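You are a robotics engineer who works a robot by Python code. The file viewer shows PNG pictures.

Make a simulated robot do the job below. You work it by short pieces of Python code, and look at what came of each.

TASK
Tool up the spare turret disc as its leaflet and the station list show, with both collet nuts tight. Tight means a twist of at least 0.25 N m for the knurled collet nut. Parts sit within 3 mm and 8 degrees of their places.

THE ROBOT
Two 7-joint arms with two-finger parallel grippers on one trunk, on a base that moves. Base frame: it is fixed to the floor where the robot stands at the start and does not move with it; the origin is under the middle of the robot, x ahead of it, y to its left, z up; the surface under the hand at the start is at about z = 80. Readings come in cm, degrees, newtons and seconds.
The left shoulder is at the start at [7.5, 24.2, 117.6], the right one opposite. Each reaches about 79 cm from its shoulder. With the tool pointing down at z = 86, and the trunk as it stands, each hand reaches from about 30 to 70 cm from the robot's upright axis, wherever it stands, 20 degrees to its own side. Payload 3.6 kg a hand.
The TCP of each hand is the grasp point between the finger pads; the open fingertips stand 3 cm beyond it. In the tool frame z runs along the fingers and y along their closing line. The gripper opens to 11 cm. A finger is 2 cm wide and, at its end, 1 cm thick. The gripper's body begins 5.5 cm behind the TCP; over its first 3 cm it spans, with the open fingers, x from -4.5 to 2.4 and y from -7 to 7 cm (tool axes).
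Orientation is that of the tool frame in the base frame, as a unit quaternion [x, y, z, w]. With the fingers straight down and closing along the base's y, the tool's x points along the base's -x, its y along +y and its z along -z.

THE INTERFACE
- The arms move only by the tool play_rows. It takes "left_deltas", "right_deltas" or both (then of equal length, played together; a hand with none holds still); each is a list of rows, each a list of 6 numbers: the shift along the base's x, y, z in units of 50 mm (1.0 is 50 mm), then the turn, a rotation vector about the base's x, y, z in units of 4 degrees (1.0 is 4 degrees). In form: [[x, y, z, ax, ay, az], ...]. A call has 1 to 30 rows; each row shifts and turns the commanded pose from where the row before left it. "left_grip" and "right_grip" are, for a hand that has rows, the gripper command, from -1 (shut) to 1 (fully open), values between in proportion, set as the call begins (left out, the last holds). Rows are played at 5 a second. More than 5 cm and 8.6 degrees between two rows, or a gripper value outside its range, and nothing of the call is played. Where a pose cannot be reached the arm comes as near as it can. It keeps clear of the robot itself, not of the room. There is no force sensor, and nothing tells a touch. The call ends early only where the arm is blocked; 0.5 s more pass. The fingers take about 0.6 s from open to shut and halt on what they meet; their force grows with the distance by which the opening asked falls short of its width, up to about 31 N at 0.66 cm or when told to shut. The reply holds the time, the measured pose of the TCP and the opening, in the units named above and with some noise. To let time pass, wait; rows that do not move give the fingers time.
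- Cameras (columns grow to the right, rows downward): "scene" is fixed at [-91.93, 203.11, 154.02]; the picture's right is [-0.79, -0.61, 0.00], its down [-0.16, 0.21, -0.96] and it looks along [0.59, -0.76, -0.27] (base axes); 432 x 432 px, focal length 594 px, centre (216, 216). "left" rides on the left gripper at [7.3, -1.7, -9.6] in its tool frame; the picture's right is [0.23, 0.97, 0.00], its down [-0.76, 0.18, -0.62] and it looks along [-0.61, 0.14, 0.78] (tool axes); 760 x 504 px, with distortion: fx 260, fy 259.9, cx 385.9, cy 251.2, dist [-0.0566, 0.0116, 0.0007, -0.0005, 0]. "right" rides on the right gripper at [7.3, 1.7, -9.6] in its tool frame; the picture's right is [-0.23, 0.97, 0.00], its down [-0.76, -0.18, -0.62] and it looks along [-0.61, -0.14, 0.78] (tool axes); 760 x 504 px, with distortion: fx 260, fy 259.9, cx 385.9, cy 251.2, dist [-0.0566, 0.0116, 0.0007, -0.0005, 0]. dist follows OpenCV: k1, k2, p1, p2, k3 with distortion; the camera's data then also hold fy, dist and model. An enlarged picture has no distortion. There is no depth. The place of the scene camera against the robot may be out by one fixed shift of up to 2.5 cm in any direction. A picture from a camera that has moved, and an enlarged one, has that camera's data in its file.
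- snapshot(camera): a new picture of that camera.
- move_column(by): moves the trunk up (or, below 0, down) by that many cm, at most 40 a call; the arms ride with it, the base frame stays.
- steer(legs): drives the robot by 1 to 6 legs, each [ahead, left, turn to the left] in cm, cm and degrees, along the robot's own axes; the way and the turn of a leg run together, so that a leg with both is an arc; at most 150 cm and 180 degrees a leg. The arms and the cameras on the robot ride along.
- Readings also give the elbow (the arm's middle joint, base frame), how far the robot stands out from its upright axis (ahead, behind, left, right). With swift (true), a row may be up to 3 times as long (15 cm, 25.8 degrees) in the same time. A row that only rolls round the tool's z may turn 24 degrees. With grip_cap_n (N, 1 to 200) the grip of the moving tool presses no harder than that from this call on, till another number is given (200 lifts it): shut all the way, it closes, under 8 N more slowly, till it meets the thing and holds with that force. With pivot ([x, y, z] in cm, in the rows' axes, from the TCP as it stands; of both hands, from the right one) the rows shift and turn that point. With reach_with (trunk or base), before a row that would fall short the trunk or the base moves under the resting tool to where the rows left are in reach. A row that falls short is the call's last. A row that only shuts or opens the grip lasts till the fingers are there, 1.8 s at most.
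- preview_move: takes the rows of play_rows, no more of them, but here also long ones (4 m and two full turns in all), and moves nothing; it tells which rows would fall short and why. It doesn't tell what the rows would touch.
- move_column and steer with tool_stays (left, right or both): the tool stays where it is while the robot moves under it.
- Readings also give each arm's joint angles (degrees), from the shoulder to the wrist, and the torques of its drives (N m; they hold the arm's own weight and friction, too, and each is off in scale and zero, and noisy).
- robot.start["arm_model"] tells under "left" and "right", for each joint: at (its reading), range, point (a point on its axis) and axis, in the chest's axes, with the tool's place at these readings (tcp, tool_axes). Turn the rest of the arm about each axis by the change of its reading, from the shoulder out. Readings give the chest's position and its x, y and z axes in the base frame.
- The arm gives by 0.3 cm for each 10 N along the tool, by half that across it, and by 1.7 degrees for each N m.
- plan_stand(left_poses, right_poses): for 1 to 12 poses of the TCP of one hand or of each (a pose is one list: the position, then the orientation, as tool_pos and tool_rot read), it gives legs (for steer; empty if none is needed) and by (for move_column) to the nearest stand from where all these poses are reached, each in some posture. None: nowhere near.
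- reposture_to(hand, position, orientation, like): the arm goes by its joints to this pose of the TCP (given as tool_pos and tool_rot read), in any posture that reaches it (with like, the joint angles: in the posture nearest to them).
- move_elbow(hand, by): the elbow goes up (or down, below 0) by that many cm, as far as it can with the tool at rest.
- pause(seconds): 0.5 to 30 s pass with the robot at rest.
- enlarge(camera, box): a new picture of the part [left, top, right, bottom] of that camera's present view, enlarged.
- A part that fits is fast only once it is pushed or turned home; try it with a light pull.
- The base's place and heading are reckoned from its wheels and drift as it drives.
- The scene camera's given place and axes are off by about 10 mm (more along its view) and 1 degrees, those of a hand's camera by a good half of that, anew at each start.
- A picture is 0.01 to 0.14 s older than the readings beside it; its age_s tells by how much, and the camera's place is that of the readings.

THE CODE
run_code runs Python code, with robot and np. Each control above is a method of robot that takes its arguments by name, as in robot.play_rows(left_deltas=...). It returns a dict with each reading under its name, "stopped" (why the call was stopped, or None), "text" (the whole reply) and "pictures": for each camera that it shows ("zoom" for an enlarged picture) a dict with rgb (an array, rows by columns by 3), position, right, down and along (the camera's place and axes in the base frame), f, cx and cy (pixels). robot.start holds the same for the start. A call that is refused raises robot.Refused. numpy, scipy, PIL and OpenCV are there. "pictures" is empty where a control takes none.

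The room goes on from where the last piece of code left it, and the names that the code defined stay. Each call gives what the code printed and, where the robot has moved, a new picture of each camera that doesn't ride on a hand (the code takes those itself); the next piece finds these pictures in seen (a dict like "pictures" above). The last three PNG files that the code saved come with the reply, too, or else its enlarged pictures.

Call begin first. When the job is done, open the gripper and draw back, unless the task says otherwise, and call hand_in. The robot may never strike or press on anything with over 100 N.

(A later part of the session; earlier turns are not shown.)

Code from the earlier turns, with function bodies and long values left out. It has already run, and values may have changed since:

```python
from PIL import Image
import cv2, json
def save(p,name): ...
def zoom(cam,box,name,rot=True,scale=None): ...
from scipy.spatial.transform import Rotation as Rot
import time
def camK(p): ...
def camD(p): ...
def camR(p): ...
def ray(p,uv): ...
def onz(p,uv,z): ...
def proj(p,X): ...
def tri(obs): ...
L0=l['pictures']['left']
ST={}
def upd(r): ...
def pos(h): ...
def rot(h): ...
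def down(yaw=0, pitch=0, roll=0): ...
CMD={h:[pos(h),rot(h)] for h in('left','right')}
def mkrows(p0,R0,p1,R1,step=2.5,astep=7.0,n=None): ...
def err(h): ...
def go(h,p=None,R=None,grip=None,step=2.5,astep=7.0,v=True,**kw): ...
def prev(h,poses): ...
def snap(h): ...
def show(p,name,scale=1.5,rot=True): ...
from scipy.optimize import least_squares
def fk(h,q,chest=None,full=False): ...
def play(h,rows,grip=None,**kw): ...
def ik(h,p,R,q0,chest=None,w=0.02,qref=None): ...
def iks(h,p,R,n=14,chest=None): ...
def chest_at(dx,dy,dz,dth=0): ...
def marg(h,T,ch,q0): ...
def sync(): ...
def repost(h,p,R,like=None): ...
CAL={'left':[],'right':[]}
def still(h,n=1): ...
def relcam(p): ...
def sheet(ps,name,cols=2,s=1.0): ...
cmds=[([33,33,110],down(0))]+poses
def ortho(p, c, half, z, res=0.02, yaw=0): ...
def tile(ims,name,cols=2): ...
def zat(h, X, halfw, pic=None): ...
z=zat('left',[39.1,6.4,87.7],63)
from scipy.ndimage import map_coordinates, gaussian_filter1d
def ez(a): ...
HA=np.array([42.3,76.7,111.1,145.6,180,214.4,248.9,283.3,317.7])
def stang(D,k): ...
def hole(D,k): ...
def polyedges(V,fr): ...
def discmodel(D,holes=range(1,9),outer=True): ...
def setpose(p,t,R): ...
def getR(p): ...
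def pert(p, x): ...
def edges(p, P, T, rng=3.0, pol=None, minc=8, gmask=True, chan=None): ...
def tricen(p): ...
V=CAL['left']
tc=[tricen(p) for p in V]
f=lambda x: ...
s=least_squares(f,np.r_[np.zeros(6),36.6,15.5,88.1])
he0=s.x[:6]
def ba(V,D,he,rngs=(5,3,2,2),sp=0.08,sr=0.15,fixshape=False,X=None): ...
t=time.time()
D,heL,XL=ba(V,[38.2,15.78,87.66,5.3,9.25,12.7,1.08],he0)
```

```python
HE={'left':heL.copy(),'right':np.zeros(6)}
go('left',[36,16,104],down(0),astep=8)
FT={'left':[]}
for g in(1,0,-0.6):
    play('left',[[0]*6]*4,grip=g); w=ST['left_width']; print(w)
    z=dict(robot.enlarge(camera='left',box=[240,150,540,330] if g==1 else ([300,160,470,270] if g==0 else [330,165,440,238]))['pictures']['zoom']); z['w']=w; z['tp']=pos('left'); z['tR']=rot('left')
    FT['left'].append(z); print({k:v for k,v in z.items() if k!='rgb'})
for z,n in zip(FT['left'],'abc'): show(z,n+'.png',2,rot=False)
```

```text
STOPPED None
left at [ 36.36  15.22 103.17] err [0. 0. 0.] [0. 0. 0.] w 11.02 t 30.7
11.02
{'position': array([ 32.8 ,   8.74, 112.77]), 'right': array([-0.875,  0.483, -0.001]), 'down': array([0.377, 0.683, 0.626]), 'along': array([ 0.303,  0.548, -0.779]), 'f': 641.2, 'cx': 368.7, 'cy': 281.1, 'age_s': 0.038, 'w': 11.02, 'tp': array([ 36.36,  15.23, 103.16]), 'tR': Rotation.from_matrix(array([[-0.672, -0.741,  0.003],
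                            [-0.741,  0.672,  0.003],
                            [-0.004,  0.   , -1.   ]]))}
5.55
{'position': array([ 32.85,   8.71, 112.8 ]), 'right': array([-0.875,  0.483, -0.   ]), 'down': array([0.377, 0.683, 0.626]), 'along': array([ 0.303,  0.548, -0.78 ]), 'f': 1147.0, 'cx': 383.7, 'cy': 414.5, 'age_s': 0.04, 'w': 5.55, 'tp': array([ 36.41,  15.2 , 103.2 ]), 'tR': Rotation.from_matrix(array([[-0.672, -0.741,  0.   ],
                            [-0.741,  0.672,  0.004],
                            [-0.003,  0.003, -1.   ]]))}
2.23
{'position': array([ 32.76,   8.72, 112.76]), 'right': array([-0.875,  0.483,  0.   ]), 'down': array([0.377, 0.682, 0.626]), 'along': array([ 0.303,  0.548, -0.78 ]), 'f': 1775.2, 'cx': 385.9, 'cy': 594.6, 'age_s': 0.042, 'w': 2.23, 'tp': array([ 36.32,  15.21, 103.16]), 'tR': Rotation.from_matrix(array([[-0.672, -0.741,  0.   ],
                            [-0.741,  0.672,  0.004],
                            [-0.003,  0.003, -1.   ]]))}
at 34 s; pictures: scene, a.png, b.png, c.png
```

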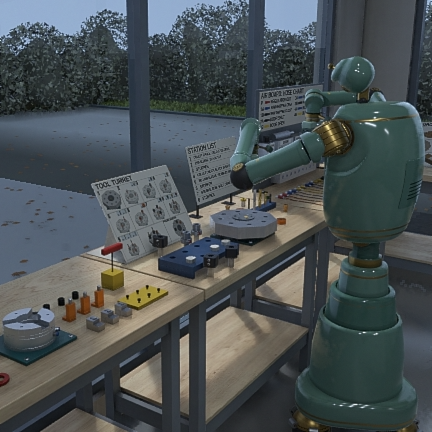

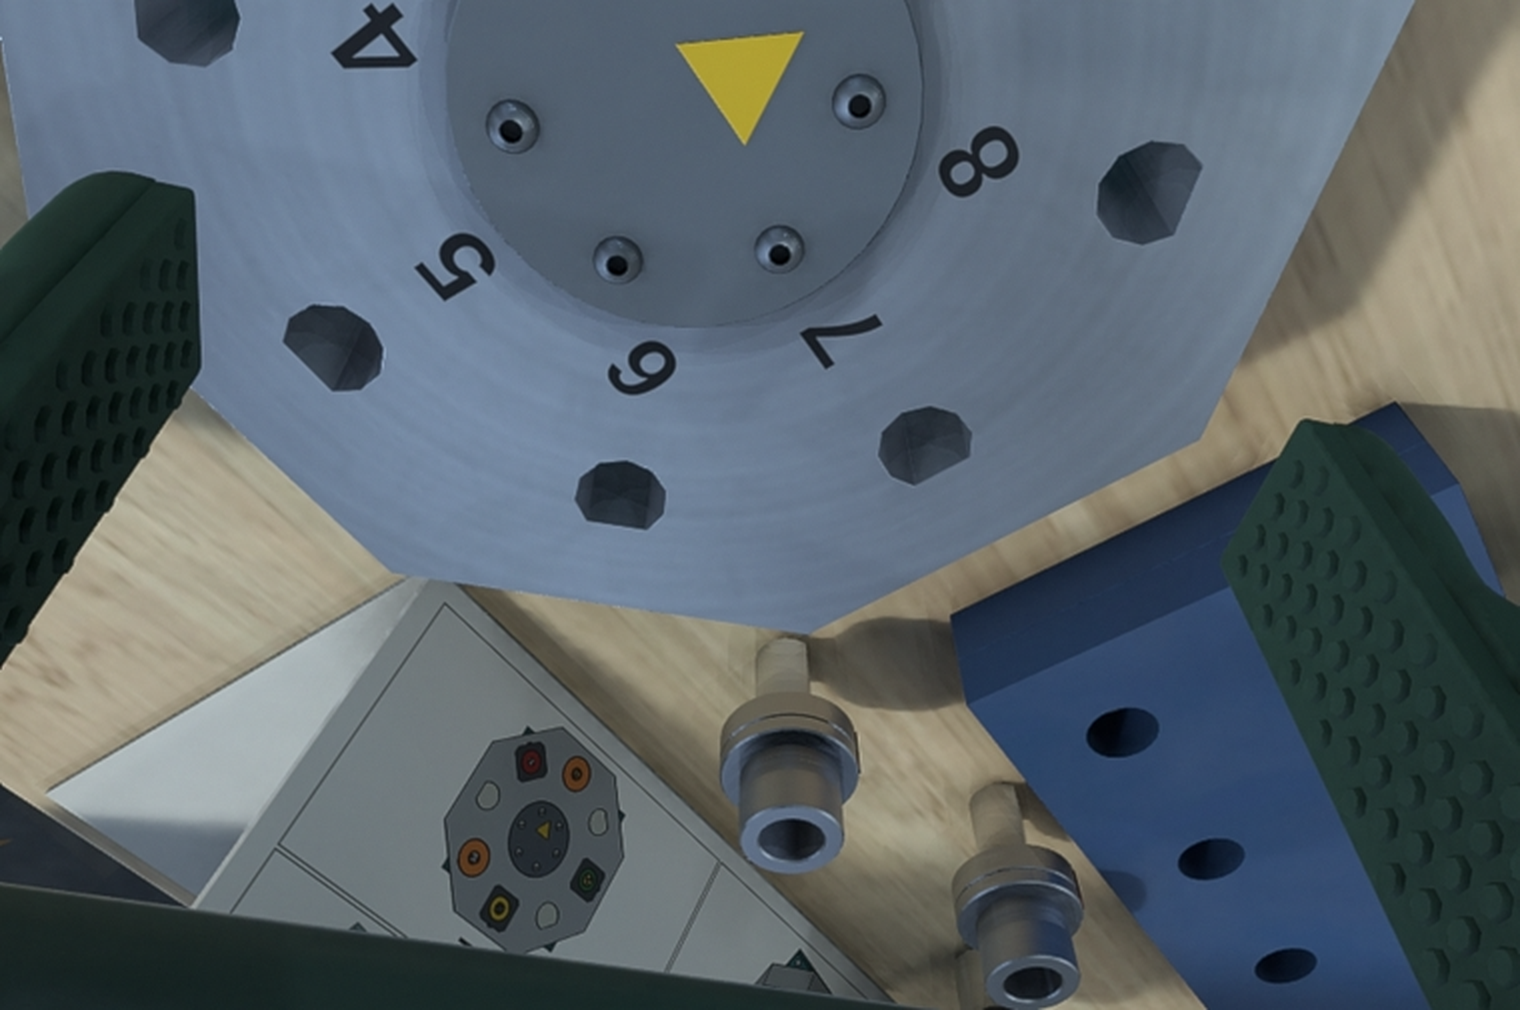

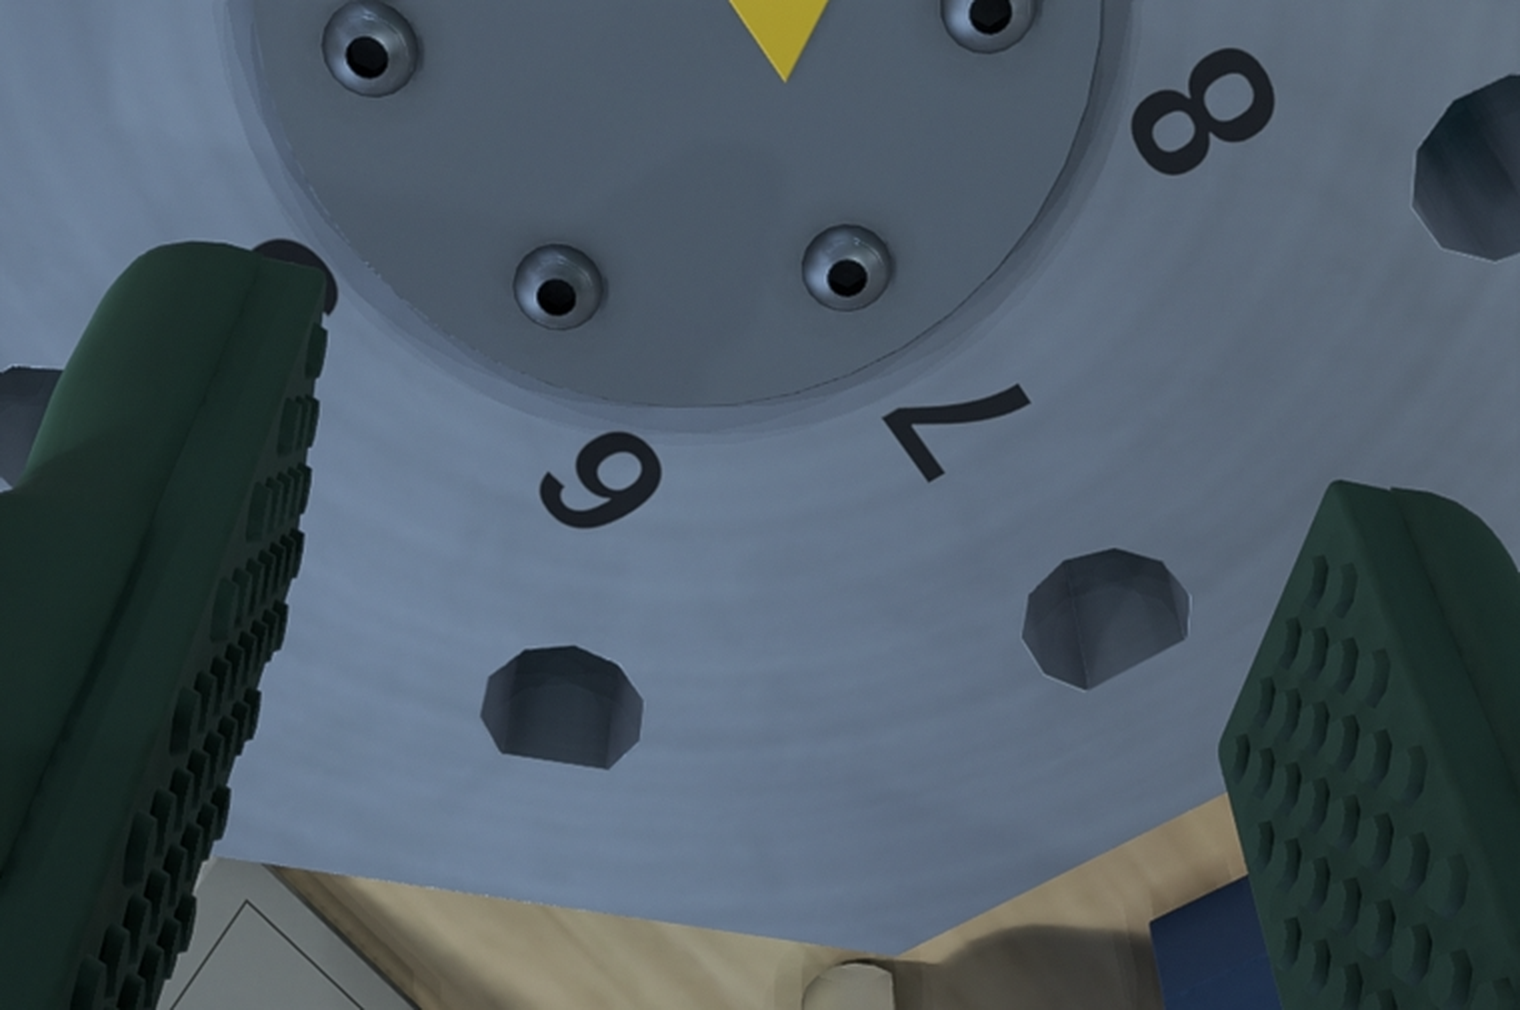

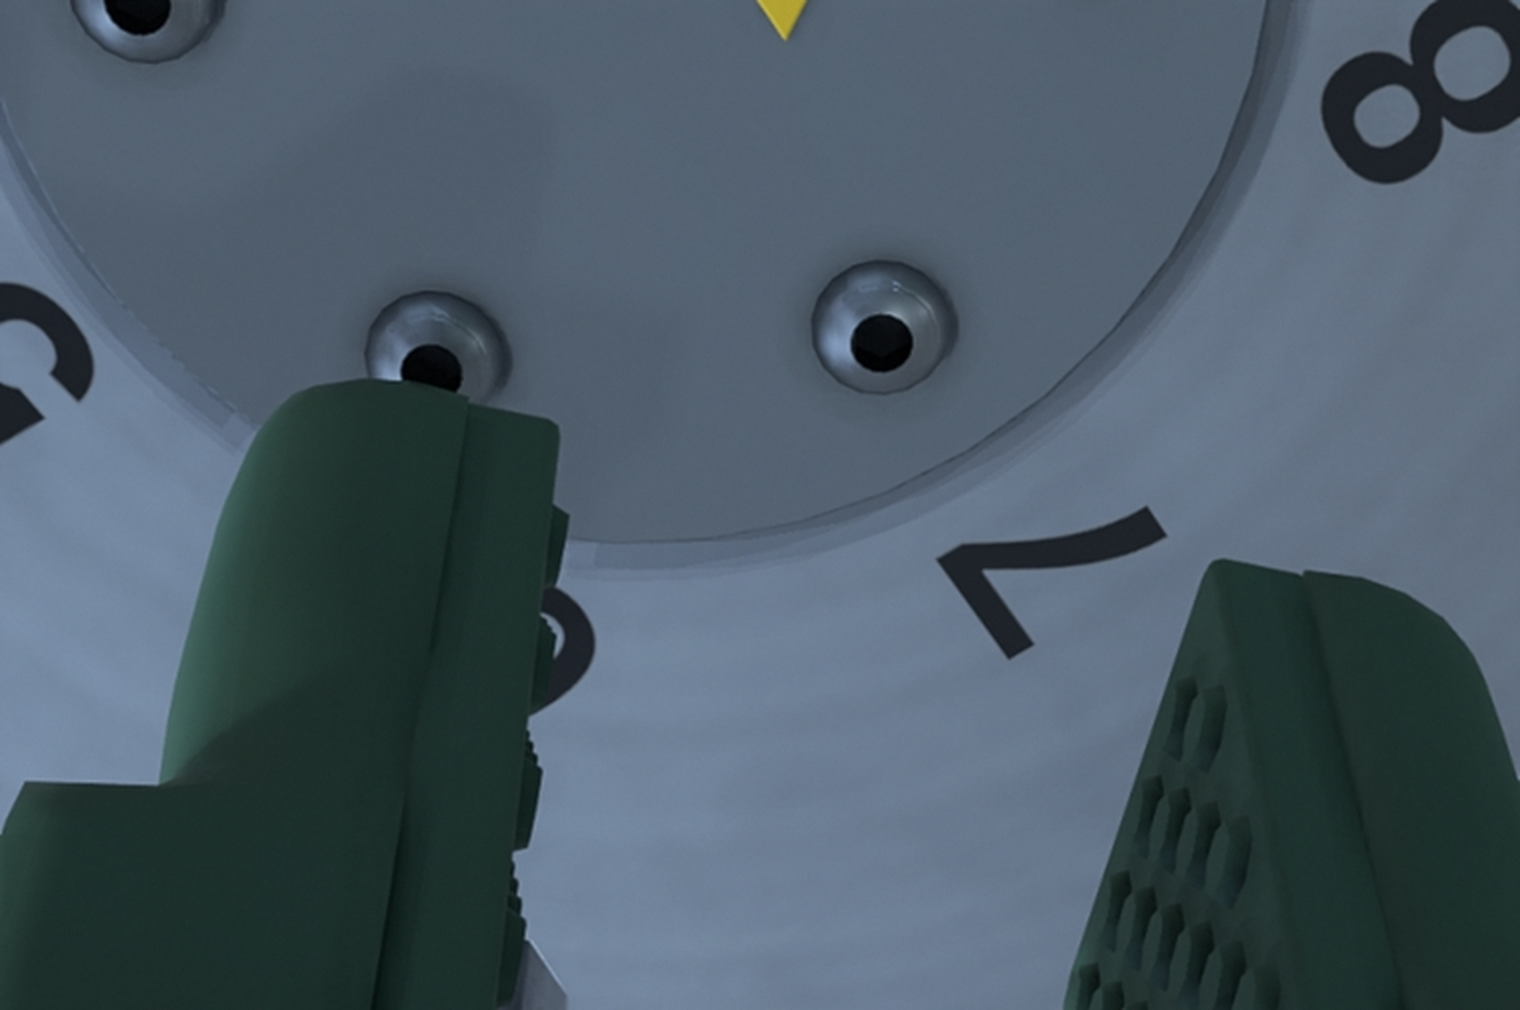

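```python
NOM={'left':np.array([7.3,-1.7,-9.6]),'right':np.array([7.3,1.7,-9.6])}
RL_nom=Rot.from_rotvec(np.mean([relcam(p)[1] for p in CAL['left']]+[(down(0).inv()*getR(L0)).as_rotvec(degrees=True)],0),degrees=True)
print(RL_nom.as_matrix().T, np.mean([relcam(p)[0] for p in CAL['left']],0))
RLc=RL_nom*Rot.from_rotvec(heL[3:],degrees=True); print('BA pos',NOM['left']+RL_nom.apply(heL[:3]))
ob=[(0,-1,1,193,189),(0,-1,-1,201,368),(0,1,1,1304,419),(0,1,-1,1221,560),(1,-1,1,326,268),(1,1,1,1333,479),(1,1,-1,1218,752),(2,-1,1,560,423),(2,1,1,1210,558)]
def fitfing(FTs,ob,Rc,p0,wr=10):
    def f(x):
        R=Rc*Rot.from_rotvec(x[3:6],degrees=True); res=[]
        for i,sy,sx,u,v in ob:
            z=setpose(FTs[i],x[:3],R); res.append(proj(z,[sx*x[6],sy*(FTs[i]['w']/2+x[7]),3])-(np.array([u,v])+.5)/2+.5)
        return np.r_[np.concatenate(res),x[3:6]*wr]
    s=least_squares(f,np.r_[p0,0,0,0,1,0.05]); print(s.x,s.fun); return s.x
xf=fitfing(FT['left'],ob,RLc,NOM['left'])
xf=fitfing(FT['left'],ob,RLc,NOM['left'],0.5)
print(ST['left_joint angles'])
```

```text
[[ 0.227  0.974  0.001]
 [-0.762  0.178 -0.623]
 [-0.607  0.141  0.782]] [ 7.304 -1.706 -9.645]
BA pos [ 6.634 -1.633 -8.608]
[ 6.544 -1.632 -8.418  0.01  -0.059  0.054  0.967  0.068] [ 0.061 -0.555 -0.55  -0.008 -0.656  0.048 -0.78   1.103 -0.79   0.842  0.259  0.477 -0.249 -0.914  0.7   -0.323  0.441 -0.155  0.095 -0.588  0.538]
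[ 6.526 -1.576 -8.439  0.166 -0.277  0.052  0.967  0.067] [ 0.418 -0.318 -0.068  0.131 -0.284 -0.039 -0.249  1.242 -0.844  0.965  0.23   0.308  0.103 -0.777  0.374 -0.323  0.019 -0.366  0.083 -0.138  0.026]
[62.8, 30.1, -51.1, 111.3, 140.7, -162.3, -173.5]
at 34 s; pictures: none, as the robot has not moved
```

```python
CAMT={'left':(np.array([6.55,-1.625,-8.43]),RLc*Rot.from_rotvec([0.03,-0.08,0.05],degrees=True))}
def yawof(R):
    y=R.apply([0,1,0]); return np.degrees(np.arctan2(y[1],y[0]))-90
YAW={'left':-312.,'right':0.}
def curyaw(h):
    y=yawof(CMD[h][1]); YAW[h]=y+360*np.round((YAW[h]-y)/360); return YAW[h]
ERRS={'left':[],'right':[]}
def goy(h,p=None,yaw=None,pitch=0,roll=0,grip=None,step=2.5,astep=8.0,v=True,**kw):
    p0,R0=CMD[h]; y0=curyaw(h); p=p0 if p is None else np.array(p,float); yaw=y0 if yaw is None else yaw
    L0_=Rot.from_euler('z',-y0,degrees=True)*R0; L1_=down(0,pitch,roll); dl=(L1_*L0_.inv()).as_rotvec()
    n=max(1,int(np.ceil(max(np.linalg.norm(p-p0)/step,np.hypot(yaw-y0,np.degrees(np.linalg.norm(dl)))/astep)-1e-9)))
    rows=[];Rp=R0
    for i in range(1,n+1):
        Ri=Rot.from_euler('z',y0+(yaw-y0)*i/n,degrees=True)*Rot.from_rotvec(dl*i/n)*L0_
        rows.append(list(map(float,np.r_[(p-p0)/n/5,(Ri*Rp.inv()).as_rotvec(degrees=True)/4]))); Rp=Ri
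    j7=ST[h+'_joint angles'][6]
    r=play(h,rows,grip,**kw)
    if r.get('short'):
        YAW[h]=y0+(ST[h+'_joint angles'][6]-j7)*J7S[h]; curyaw(h); print(r['text']); raise RuntimeError('move ended short')
    YAW[h]=yaw; ERRS[h].append(np.r_[err(h)])
    if v: print(h,'at',pos(h),'yaw %.1f'%yaw,'err',*[np.round(e,2) for e in err(h)],'w',ST[h+'_width'],'q',np.round(ST[h+'_joint angles']).astype(int),'t',ST['time_s'])
    return r
J7S={'left':1,'right':-1}
def withpose(p,h):
    p=dict(p); p['hand']=h; p['rd']=(np.array(p['position']),getR(p)); p['tp'],p['tR']=CMD[h][0].copy(),CMD[h][1]; p['mp'],p['mR']=pos(h),rot(h); p['w']=ST[h+'_width']
    return setpose(p,p['tp']+p['tR'].apply(CAMT[h][0]),p['tR']*CAMT[h][1])
def snap(h): return withpose(robot.snapshot(camera=h)['pictures'][h],h)
def zat(h,X,halfw,pic=None):
    p=pic if pic is not None else snap(h)
    u,v=proj(p,X); W,H=(760,504) if h!='scene' else (432,432); hh=halfw*H/W
    u=np.clip(u,halfw,W-halfw); v=np.clip(v,hh,H-hh)
    z=dict(robot.enlarge(camera=h,box=[int(u-halfw),int(v-hh),int(u+halfw),int(v+hh)])['pictures']['zoom'])
    if h=='scene': return z
    return setpose(withpose(z,h),p['position'],getR(p))
goy('left',[36,18,104],-180,grip=1)
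S=[]
for p,y,pt in(([30,46,100],-180,0),([30,46,99],-85,10),([30,52,99],0,15),([42,42,100],0,10)):
    goy('left',p,y,pt); play('left',[[0]*6]); S.append(snap('left'))
sheet(S,'a.png')
```

```text
left at [ 36.27  17.89 104.03] yaw -180.0 err [ 0.27 -0.11  0.03] [-0.11  0.23  0.23] w 10.97 q [  84   43  -77  113  126 -122  -70] t 38.2
left at [ 30.1   45.76 100.06] yaw -180.0 err [ 0.1  -0.24  0.06] [-0.11  0.23  0.11] w 10.97 q [  62   87  -63  112  117 -101 -124] t 41.2
left at [30.26 45.75 98.96] yaw -85.0 err [ 0.26 -0.25 -0.04] [-0.16 -0.38  0.17] w 10.97 q [  60   84  -63  115  110 -108  -18] t 44.3
left at [30.01 52.02 99.16] yaw 0.0 err [0.01 0.02 0.16] [-0.07 -0.18  0.36] w 10.97 q [  66   80  -66   91  130 -123   53] t 47.1
left at [ 42.06  41.75 100.15] yaw 0.0 err [ 0.06 -0.25  0.15] [ 0.59 -0.02  0.18] w 10.97 q [  79   57  -72   79  128 -126   65] t 49.3
at 50 s; pictures: scene, a.png
```

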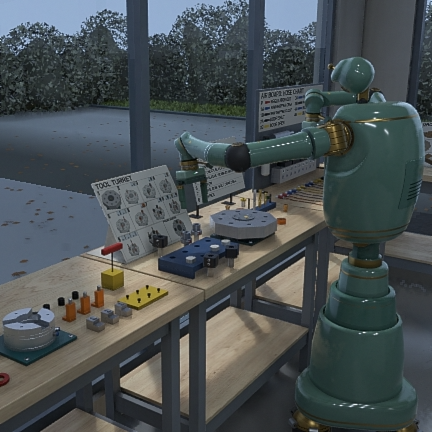

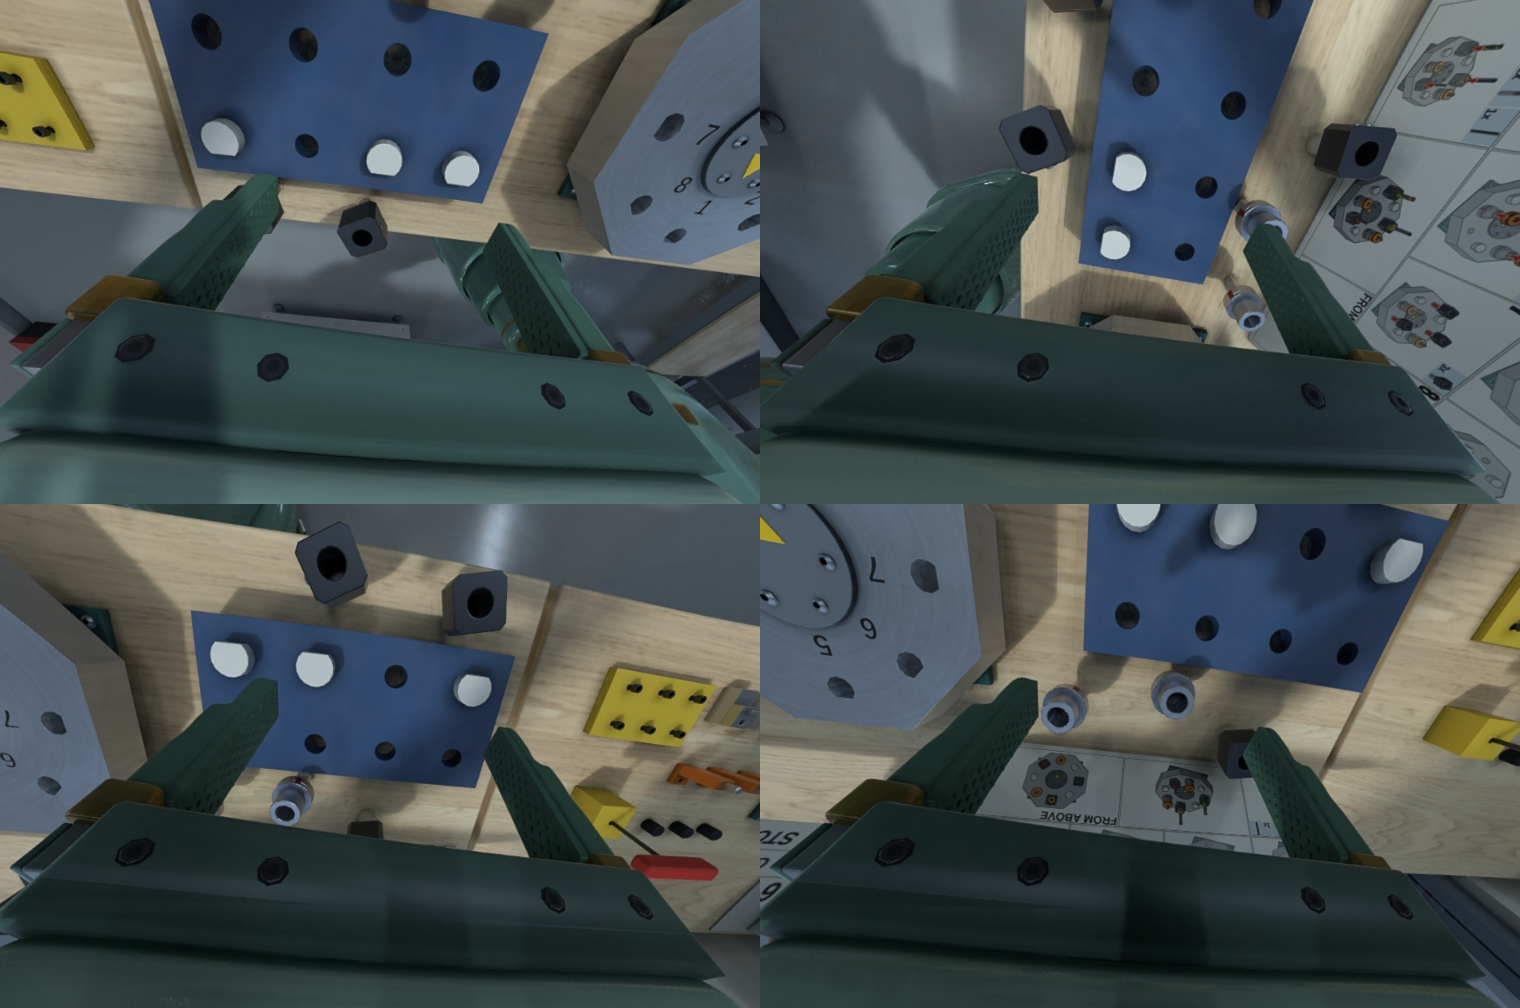

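```python
OBS={'left':[],'right':[]}
def logerr(h): OBS[h].append(np.r_[pos(h)-CMD[h][0],(CMD[h][1].inv()*rot(h)).as_rotvec(degrees=True)])
def caminfer(p):
    h=p['hand']; Rn=RNOM[h]; Rt=p['rd'][1]*Rn.inv(); tp=p['rd'][0]-Rt.apply(NOM[h])
    return [np.r_[tp-p['tp'],(p['tR'].inv()*Rt).as_rotvec(degrees=True)],np.r_[p['mp']-p['tp'],(p['tR'].inv()*p['mR']).as_rotvec(degrees=True)]]
RNOM={'left':RL_nom}
def rebase(h,pics):
    E=np.array(sum([caminfer(p) for p in pics],[])); m=E.mean(0); print('rebase',m,'sd',E.std(0))
    dR=Rot.from_rotvec(m[3:],degrees=True)
    CMD[h]=[CMD[h][0]+m[:3],CMD[h][1]*dR]
    for p in pics:
        p['tp']=p['tp']+m[:3]; p['tR']=p['tR']*dR
        p.update(setpose(p,p['tp']+p['tR'].apply(CAMT[h][0]),p['tR']*CAMT[h][1]))
rebase('left',S)
def T_(name,*o):
    X,e=tri([(S[i],np.array(uv,float)) for i,uv in o]); print(name,X,np.round(e,1)); return X
T_('rack corner',(0,(482,202)),(1,(319,262)),(2,(191,107)))
T_('rack corner2',(0,(547,34)),(1,(442,283)),(3,(324,146)))
T_('stopA',(0,(461,169)),(1,(354,244)),(2,(229,153)))
T_('stopB',(0,(384,160)),(1,(369,173)),(2,(314,163)))
T_('stopC',(0,(220,138)),(2,(475,186)),(3,(641,56)))
T_('holdA',(0,(362,238)),(1,(274,140)),(2,(331,59)))
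T_('holdC',(1,(606,153)),(3,(484,250)))
T_('chuckA',(1,(491,320)),(3,(300,212)))
T_('chuckB',(2,(285,309)),(3,(417,198)))
tile([ortho(S[i],(27,48),15,85.0,0.04) for i in(0,1,2,3)],'a.png')
```

```text
rebase [ 0.047 -0.116  0.114 -0.225 -0.185 -0.152] sd [0.107 0.119 0.113 0.182 0.073 0.105]
rack corner [26.357 34.804 83.79 ] [0.2 1.  1.2]
rack corner2 [40.69  36.042 83.697] [0.3 1.2 1.9]
stopA [29.426 38.581 84.729] [1.6 1.1 1.4]
stopB [28.815 45.934 85.209] [0.8 0.3 1.1]
stopC [27.737 60.419 85.223] [0.7 0.2 0.9]
holdA [21.186 46.558 87.046] [0.2 1.7 1.6]
holdC [47.068 53.862 86.671] [4.6 3. ]
chuckA [46.058 35.252 87.619] [1.1 1.4]
chuckB [42.748 45.06  87.593] [0.8 0.8]
at 50 s; pictures: a.png
```

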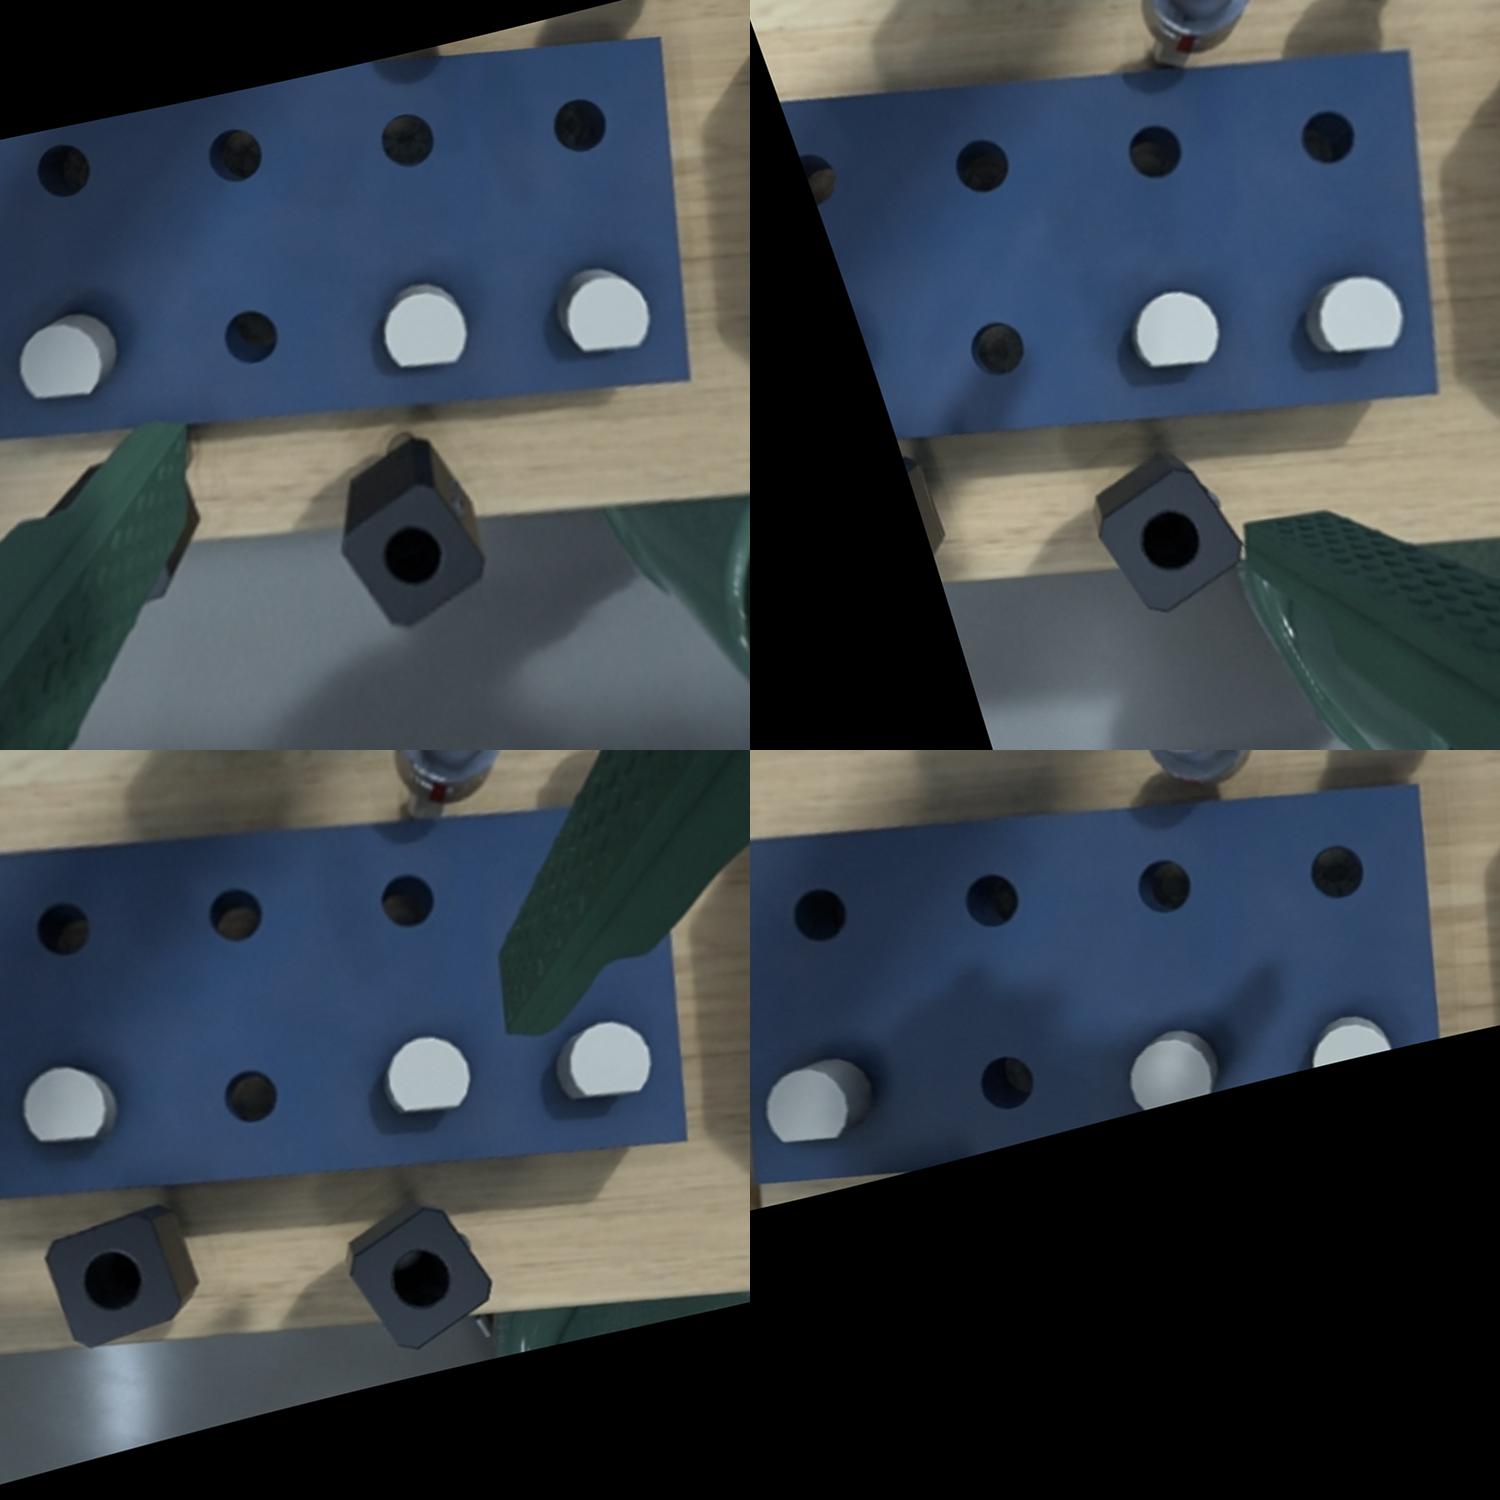

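```python
def circ(c,r,n=32,a0=0,a1=360,R=None):
    a=np.radians(np.linspace(a0,a1,n,endpoint=(a1-a0)<360)); P=np.c_[np.cos(a),np.sin(a),0*a]*r; T=np.c_[-np.sin(a),np.cos(a),0*a]
    if R is not None: P=R.apply(P);T=R.apply(T)
    return P+np.array(c),T
def seg(a,b,n=6,m=0.12):
    a=np.array(a,float);b=np.array(b,float); f=np.linspace(m,1-m,n)[:,None]
    return a+(b-a)*f,np.tile((b-a)/np.linalg.norm(b-a),(n,1))
def cat(parts):
    return np.vstack([p[0] for p in parts]),np.vstack([p[1] for p in parts]),np.concatenate([np.full(len(p[0]),p[2] if len(p)>2 else 0) for p in parts])
def fit(model,x0,pics,sd,rngs=(0.3,0.15,0.08,0.05),psd=None,v=True,**kw):
    # model(x,pic)->P,T,pol ; rngs in cm at the object; sd: prior sd per parameter (0 = fixed)
    x0=np.array(x0,float); sd=np.array(sd,float); fr=sd>0; x=x0.copy(); n=len(pics); X=np.zeros((n,6)); nf=fr.sum()
    for rg in rngs:
        obs=[]
        for p,xp in zip(pics,X):
            q=pert(p,xp); P,T,pol=model(x,q); dist=np.mean((P-q['position'])@q['along']); ppc=q['f']/dist
            obs.append(edges(q,P,T,max(1.5,rg*ppc),pol=pol,**kw)+(max(0.35,0.008*ppc),))
        def f(vv):
            xx=x.copy(); xx[fr]=vv[:nf]; res=[]
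            for i,(p,(uv,nn,ok,sg)) in enumerate(zip(pics,obs)):
                q=p
                if psd is not None:
                    xp=vv[nf+6*i:nf+6*i+6]; q=pert(p,xp); res.append(xp/np.repeat(psd,3))
                e=((proj(q,model(xx,q)[0]).reshape(-1,2)-uv)*nn).sum(1)[ok]/(sg*max(1,rg/0.08))
                res.append(np.sign(e)*np.sqrt(2*np.log1p(e*e/2)))
            res.append((vv[:nf]-x0[fr])/sd[fr]); return np.concatenate(res)
        s=least_squares(f,np.r_[x[fr],X.ravel()] if psd is not None else x[fr],max_nfev=20,x_scale='jac')
        x[fr]=s.x[:nf]
        if psd is not None: X=s.x[nf:].reshape(n,6)
    cov=np.sqrt(np.diag(np.linalg.pinv(s.jac.T@s.jac)))[:nf]
    if v: print('fit',x,'sd',cov,'rms %.2f'%np.sqrt(np.mean(s.fun**2)),'n',[(int(o[2].sum()),len(o[2])) for o in obs])
    fit.X=X; fit.obs=obs
    return x
def overlay(p,Ps,name=None,scale=1.5,crop=None):
    im=cv2.resize(np.asarray(p['rgb']).astype(np.uint8),None,fx=scale,fy=scale,interpolation=cv2.INTER_CUBIC)
    cols=[(255,40,40),(40,255,40),(255,255,0),(0,255,255)]
    for P,c in zip(Ps,cols):
        for u,v in proj(p,P).reshape(-1,2):
            if abs(u)<5000 and abs(v)<5000: cv2.circle(im,(int(((u+.5)*scale-.5)*8),int(((v+.5)*scale-.5)*8)),11,c,-1,cv2.LINE_AA,3)
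    if name: Image.fromarray(im).save(name)
    return im
def stoptop(x,p=None):
    c=np.array(x[:3]); a=np.degrees(np.arccos(x[5]/x[4]))
    return cat([circ(c,x[4],30,x[3]+a+6,x[3]+360-a-6)+(1,),seg(c+x[4]*ez(x[3]-a),c+x[4]*ez(x[3]+a),10)+(1,)])
def rackm(x,p=None):
    c=np.array(x[:3]); e1=ez(x[3]); e2=ez(x[3]+90)
    return cat([circ(c+e2*x[4]*k,x[5],16)+(-1,) for k in range(4)]+[circ(c+e2*x[4]*2-e1*x[6],x[5],16)+(-1,)])
xr=fit(rackm,[37.2,39.3,83.75,4.9,7.25,1.08,7.7],S,[1,1,1,3,1,.3,1],psd=(0.04,0.1)); print(fit.X)
S2=[pert(p,x) for p,x in zip(S,fit.X)]
STP=[fit(stoptop,c+[85.15,184.5,1.65,1.3],pp,[1,1,1,10,.2,.2]) for c,pp in (([29.3,38.7],S2[:3]),([28.7,45.9],S2[:3]),([27.6,60.4],[S2[0],S2[2],S2[3]]))]
```

```text
fit [37.004 39.469 84.004  4.855  7.21   1.076  7.611] sd [0.036 0.042 0.112 0.054 0.031 0.005 0.033] rms 0.43 n [(80, 80), (71, 80), (64, 80), (80, 80)]
[[ 0.019  0.006 -0.016  0.049 -0.106  0.097]
 [ 0.069 -0.013  0.078 -0.031  0.172  0.011]
 [ 0.061  0.008 -0.046 -0.018  0.135 -0.057]
 [-0.021 -0.055 -0.04   0.103  0.098 -0.055]]
fit [ 29.424  38.841  85.411 185.741   1.583   1.212] sd [0.007 0.011 0.021 0.712 0.005 0.009] rms 0.61 n [(39, 40), (40, 40), (40, 40)]
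fit [ 28.813  46.013  85.422 185.48    1.585   1.207] sd [0.006 0.005 0.02  0.657 0.004 0.008] rms 0.33 n [(38, 40), (40, 40), (40, 40)]
fit [ 27.602  60.389  85.381 185.278   1.58    1.204] sd [0.007 0.01  0.015 0.587 0.004 0.008] rms 0.44 n [(40, 40), (39, 40), (40, 40)]
at 50 s; pictures: none, as the robot has not moved
```

```python
def gw(w): return float(np.clip(w/11.02*2-1,-1,1))
def stopgrasp(x): return np.array(x[:3])-0.19*ez(x[3])
g=stopgrasp(STP[0]); yw=STP[0][3]+90-360
goy('left',[g[0],g[1],99],yw,grip=gw(4.4))
goy('left',[g[0],g[1],90.5]); play('left',[[0]*6])
z=zat('left',STP[0][:3],90)
x=fit(stoptop,STP[0],[z],[1,1,0,10,.2,.2])
overlay(z,[stoptop(x)[0],stoptop(STP[0])[0]],'a.png')
zoom('scene',[180,205,250,275],'b.png',rot=False,scale=2);
```

```text
left at [29.48 38.94 98.92] yaw -84.3 err [-0.13  0.08 -0.08] [ 0.08  0.09 -0.07] w 4.39 q [  58   81  -60  121  114 -104  -13] t 52.4
left at [29.44 38.71 90.46] yaw -84.3 err [-0.17 -0.15 -0.04] [-0.01  0.16 -0.07] w 4.39 q [ 48  77 -64 116  99 -91 -18] t 53.6
fit [ 29.666  38.988  85.411 185.57    1.576   1.187] sd [0.003 0.003 0.286 0.002 0.004] rms 0.80 n [(40, 40)]
at 54 s; pictures: scene, a.png, b.png
```

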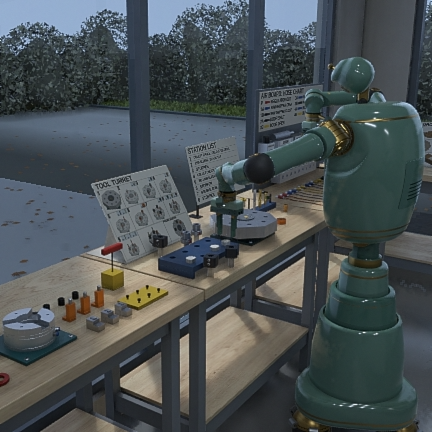

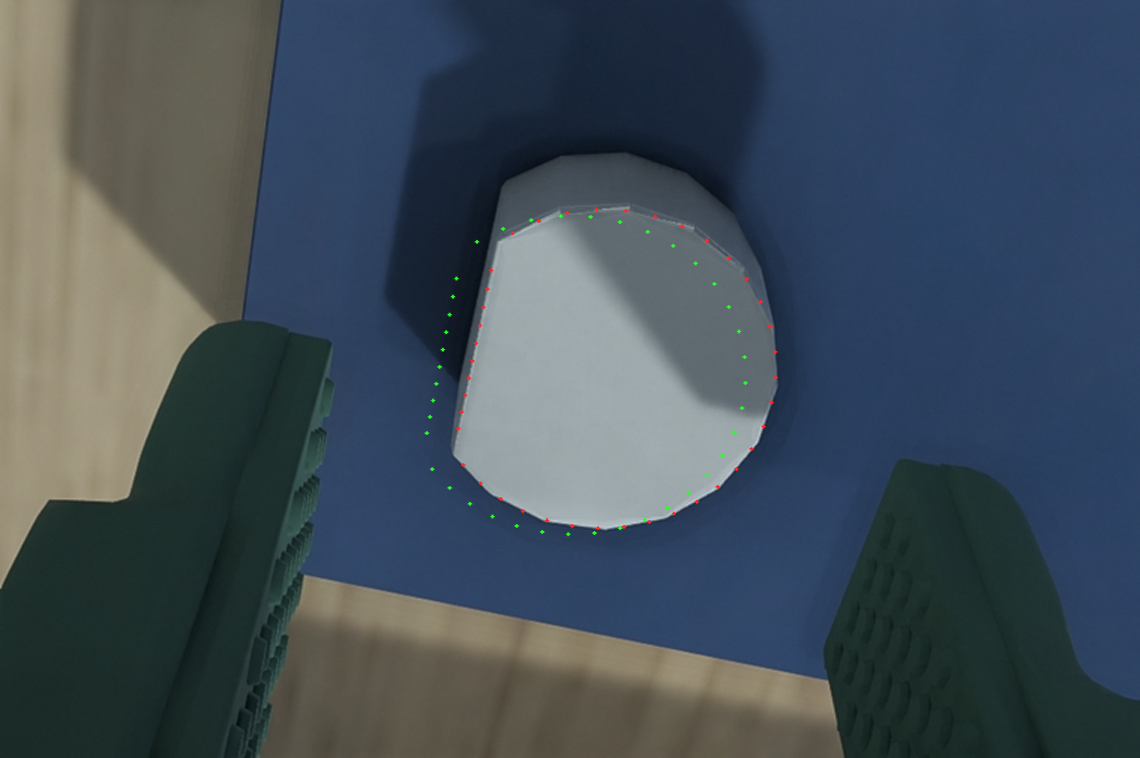

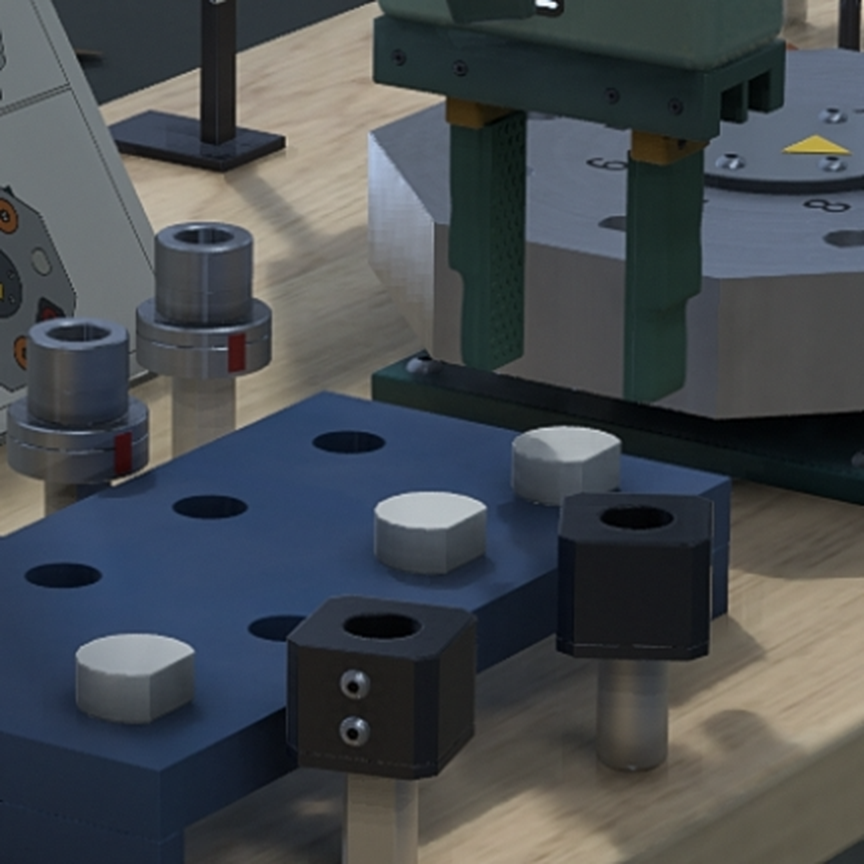

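```python
STP[0]=x; g=stopgrasp(x)
goy('left',[g[0],g[1],87.35],step=1.5); play('left',[[0]*6])
z=zat('left',x[:3],90)
x=fit(stoptop,np.r_[x[:4],1.582,1.2],[z],[1,1,1,10,0,0]); print('rel',CMD['left'][1].inv().apply(stopgrasp(x)-CMD['left'][0]))
overlay(z,[stoptop(x)[0]],'a.png')
zoom('scene',[190,215,240,265],'b.png',rot=False,scale=2);
```

```text
left at [29.72 39.12 87.38] yaw -84.3 err [-0.14  0.11  0.03] [ 0.08  0.09 -0.07] w 4.39 q [ 45  74 -65 112  94 -87 -21] t 54.9
fit [ 29.564  38.663  85.42  185.228   1.582   1.2  ] sd [0.003 0.008 0.012 0.293] rms 0.96 n [(40, 40)]
rel [-0.314 -0.134  1.93 ]
at 55 s; pictures: scene, a.png, b.png
```

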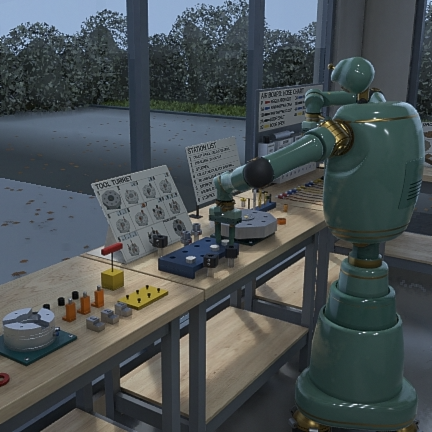

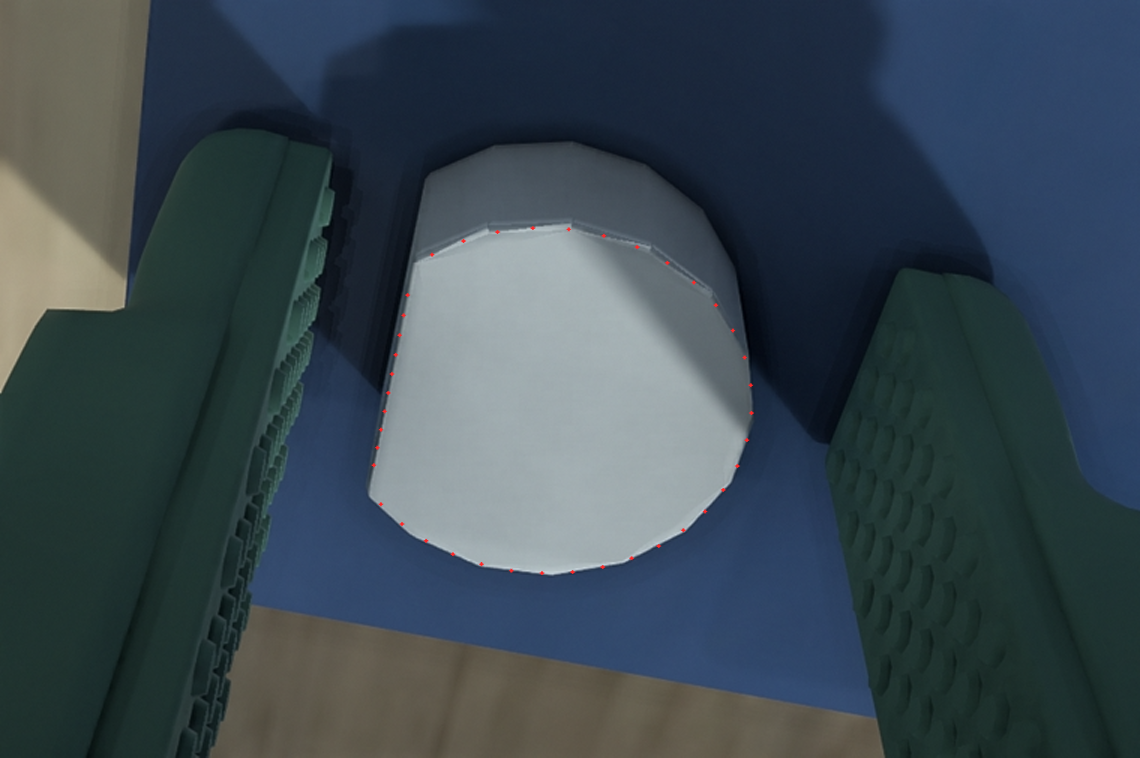

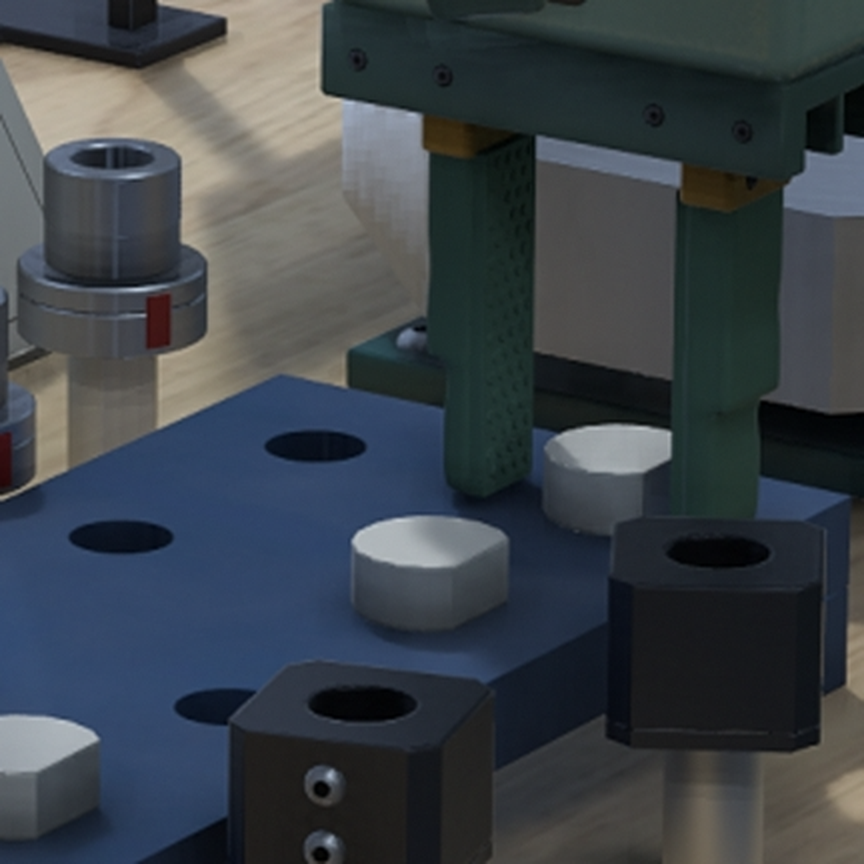

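```python
for it in range(4):
    d=stopgrasp(x)-CMD['left'][0]; d[2]=x[2]+1.85-CMD['left'][0][2]
    print('corr',d)
    if np.linalg.norm(d[:2])<0.04: break
    goy('left',CMD['left'][0]+d); play('left',[[0]*6])
    z=zat('left',x[:3],90)
    x=fit(stoptop,np.r_[x[:4],1.582,1.2],[z],[1,1,1,10,0,0]); print('   reading errs',np.array(caminfer(z)).round(2).tolist())
```

```text
corr [-0.102 -0.326 -0.08 ]
left at [29.66 38.82 87.23] yaw -84.3 err [-0.09  0.14 -0.04] [ 0.09 -0.08 -0.07] w 4.39 q [ 45  74 -65 112  94 -87 -21] t 56.0
fit [ 29.526  38.683  85.46  185.423   1.582   1.2  ] sd [0.003 0.008 0.012 0.29 ] rms 1.00 n [(40, 40)]
   reading errs [[-0.06, 0.06, -0.04, 0.04, 0.19, 0.06], [-0.04, 0.15, -0.06, 0.08, 0.09, 0.07]]
corr [-0.037  0.02   0.04 ]
left at [29.57 38.99 87.3 ] yaw -84.3 err [-0.15  0.29 -0.01] [ 0.09 -0.08 -0.07] w 4.39 q [ 45  74 -65 112  94 -87 -21] t 56.9
fit [ 29.507  38.626  85.434 185.36    1.582   1.2  ] sd [0.003 0.008 0.013 0.293] rms 1.00 n [(40, 40)]
   reading errs [[-0.11, 0.21, 0.01, -0.1, 0.11, 0.16], [-0.15, 0.29, -0.01, 0.08, 0.09, 0.07]]
corr [-0.019 -0.057 -0.025]
left at [29.68 38.73 87.3 ] yaw -84.3 err [-0.02  0.09  0.02] [ 0.08  0.09 -0.07] w 4.39 q [ 45  74 -65 112  94 -87 -21] t 57.7
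fit [ 29.476  38.701  85.453 185.45    1.582   1.2  ] sd [0.003 0.008 0.012 0.289] rms 0.95 n [(40, 40)]
   reading errs [[-0.16, 0.06, 0.05, 0.07, 0.15, 0.1], [-0.02, 0.09, 0.02, 0.08, 0.09, 0.07]]
corr [-0.031  0.075  0.019]
left at [29.61 38.71 87.34] yaw -84.3 err [-0.06 -0.01  0.04] [ 0.09 -0.08 -0.07] w 4.39 q [ 45  74 -65 112  94 -87 -21] t 58.4
fit [ 29.465  38.693  85.405 185.445   1.582   1.2  ] sd [0.003 0.008 0.013 0.29 ] rms 1.00 n [(40, 40)]
   reading errs [[-0.03, 0.14, -0.1, -0.05, 0.07, 0.05], [-0.06, -0.01, 0.04, 0.08, 0.09, 0.07]]
at 59 s; pictures: scene, 107_zoom.png, 111_zoom.png, 115_zoom.png
```

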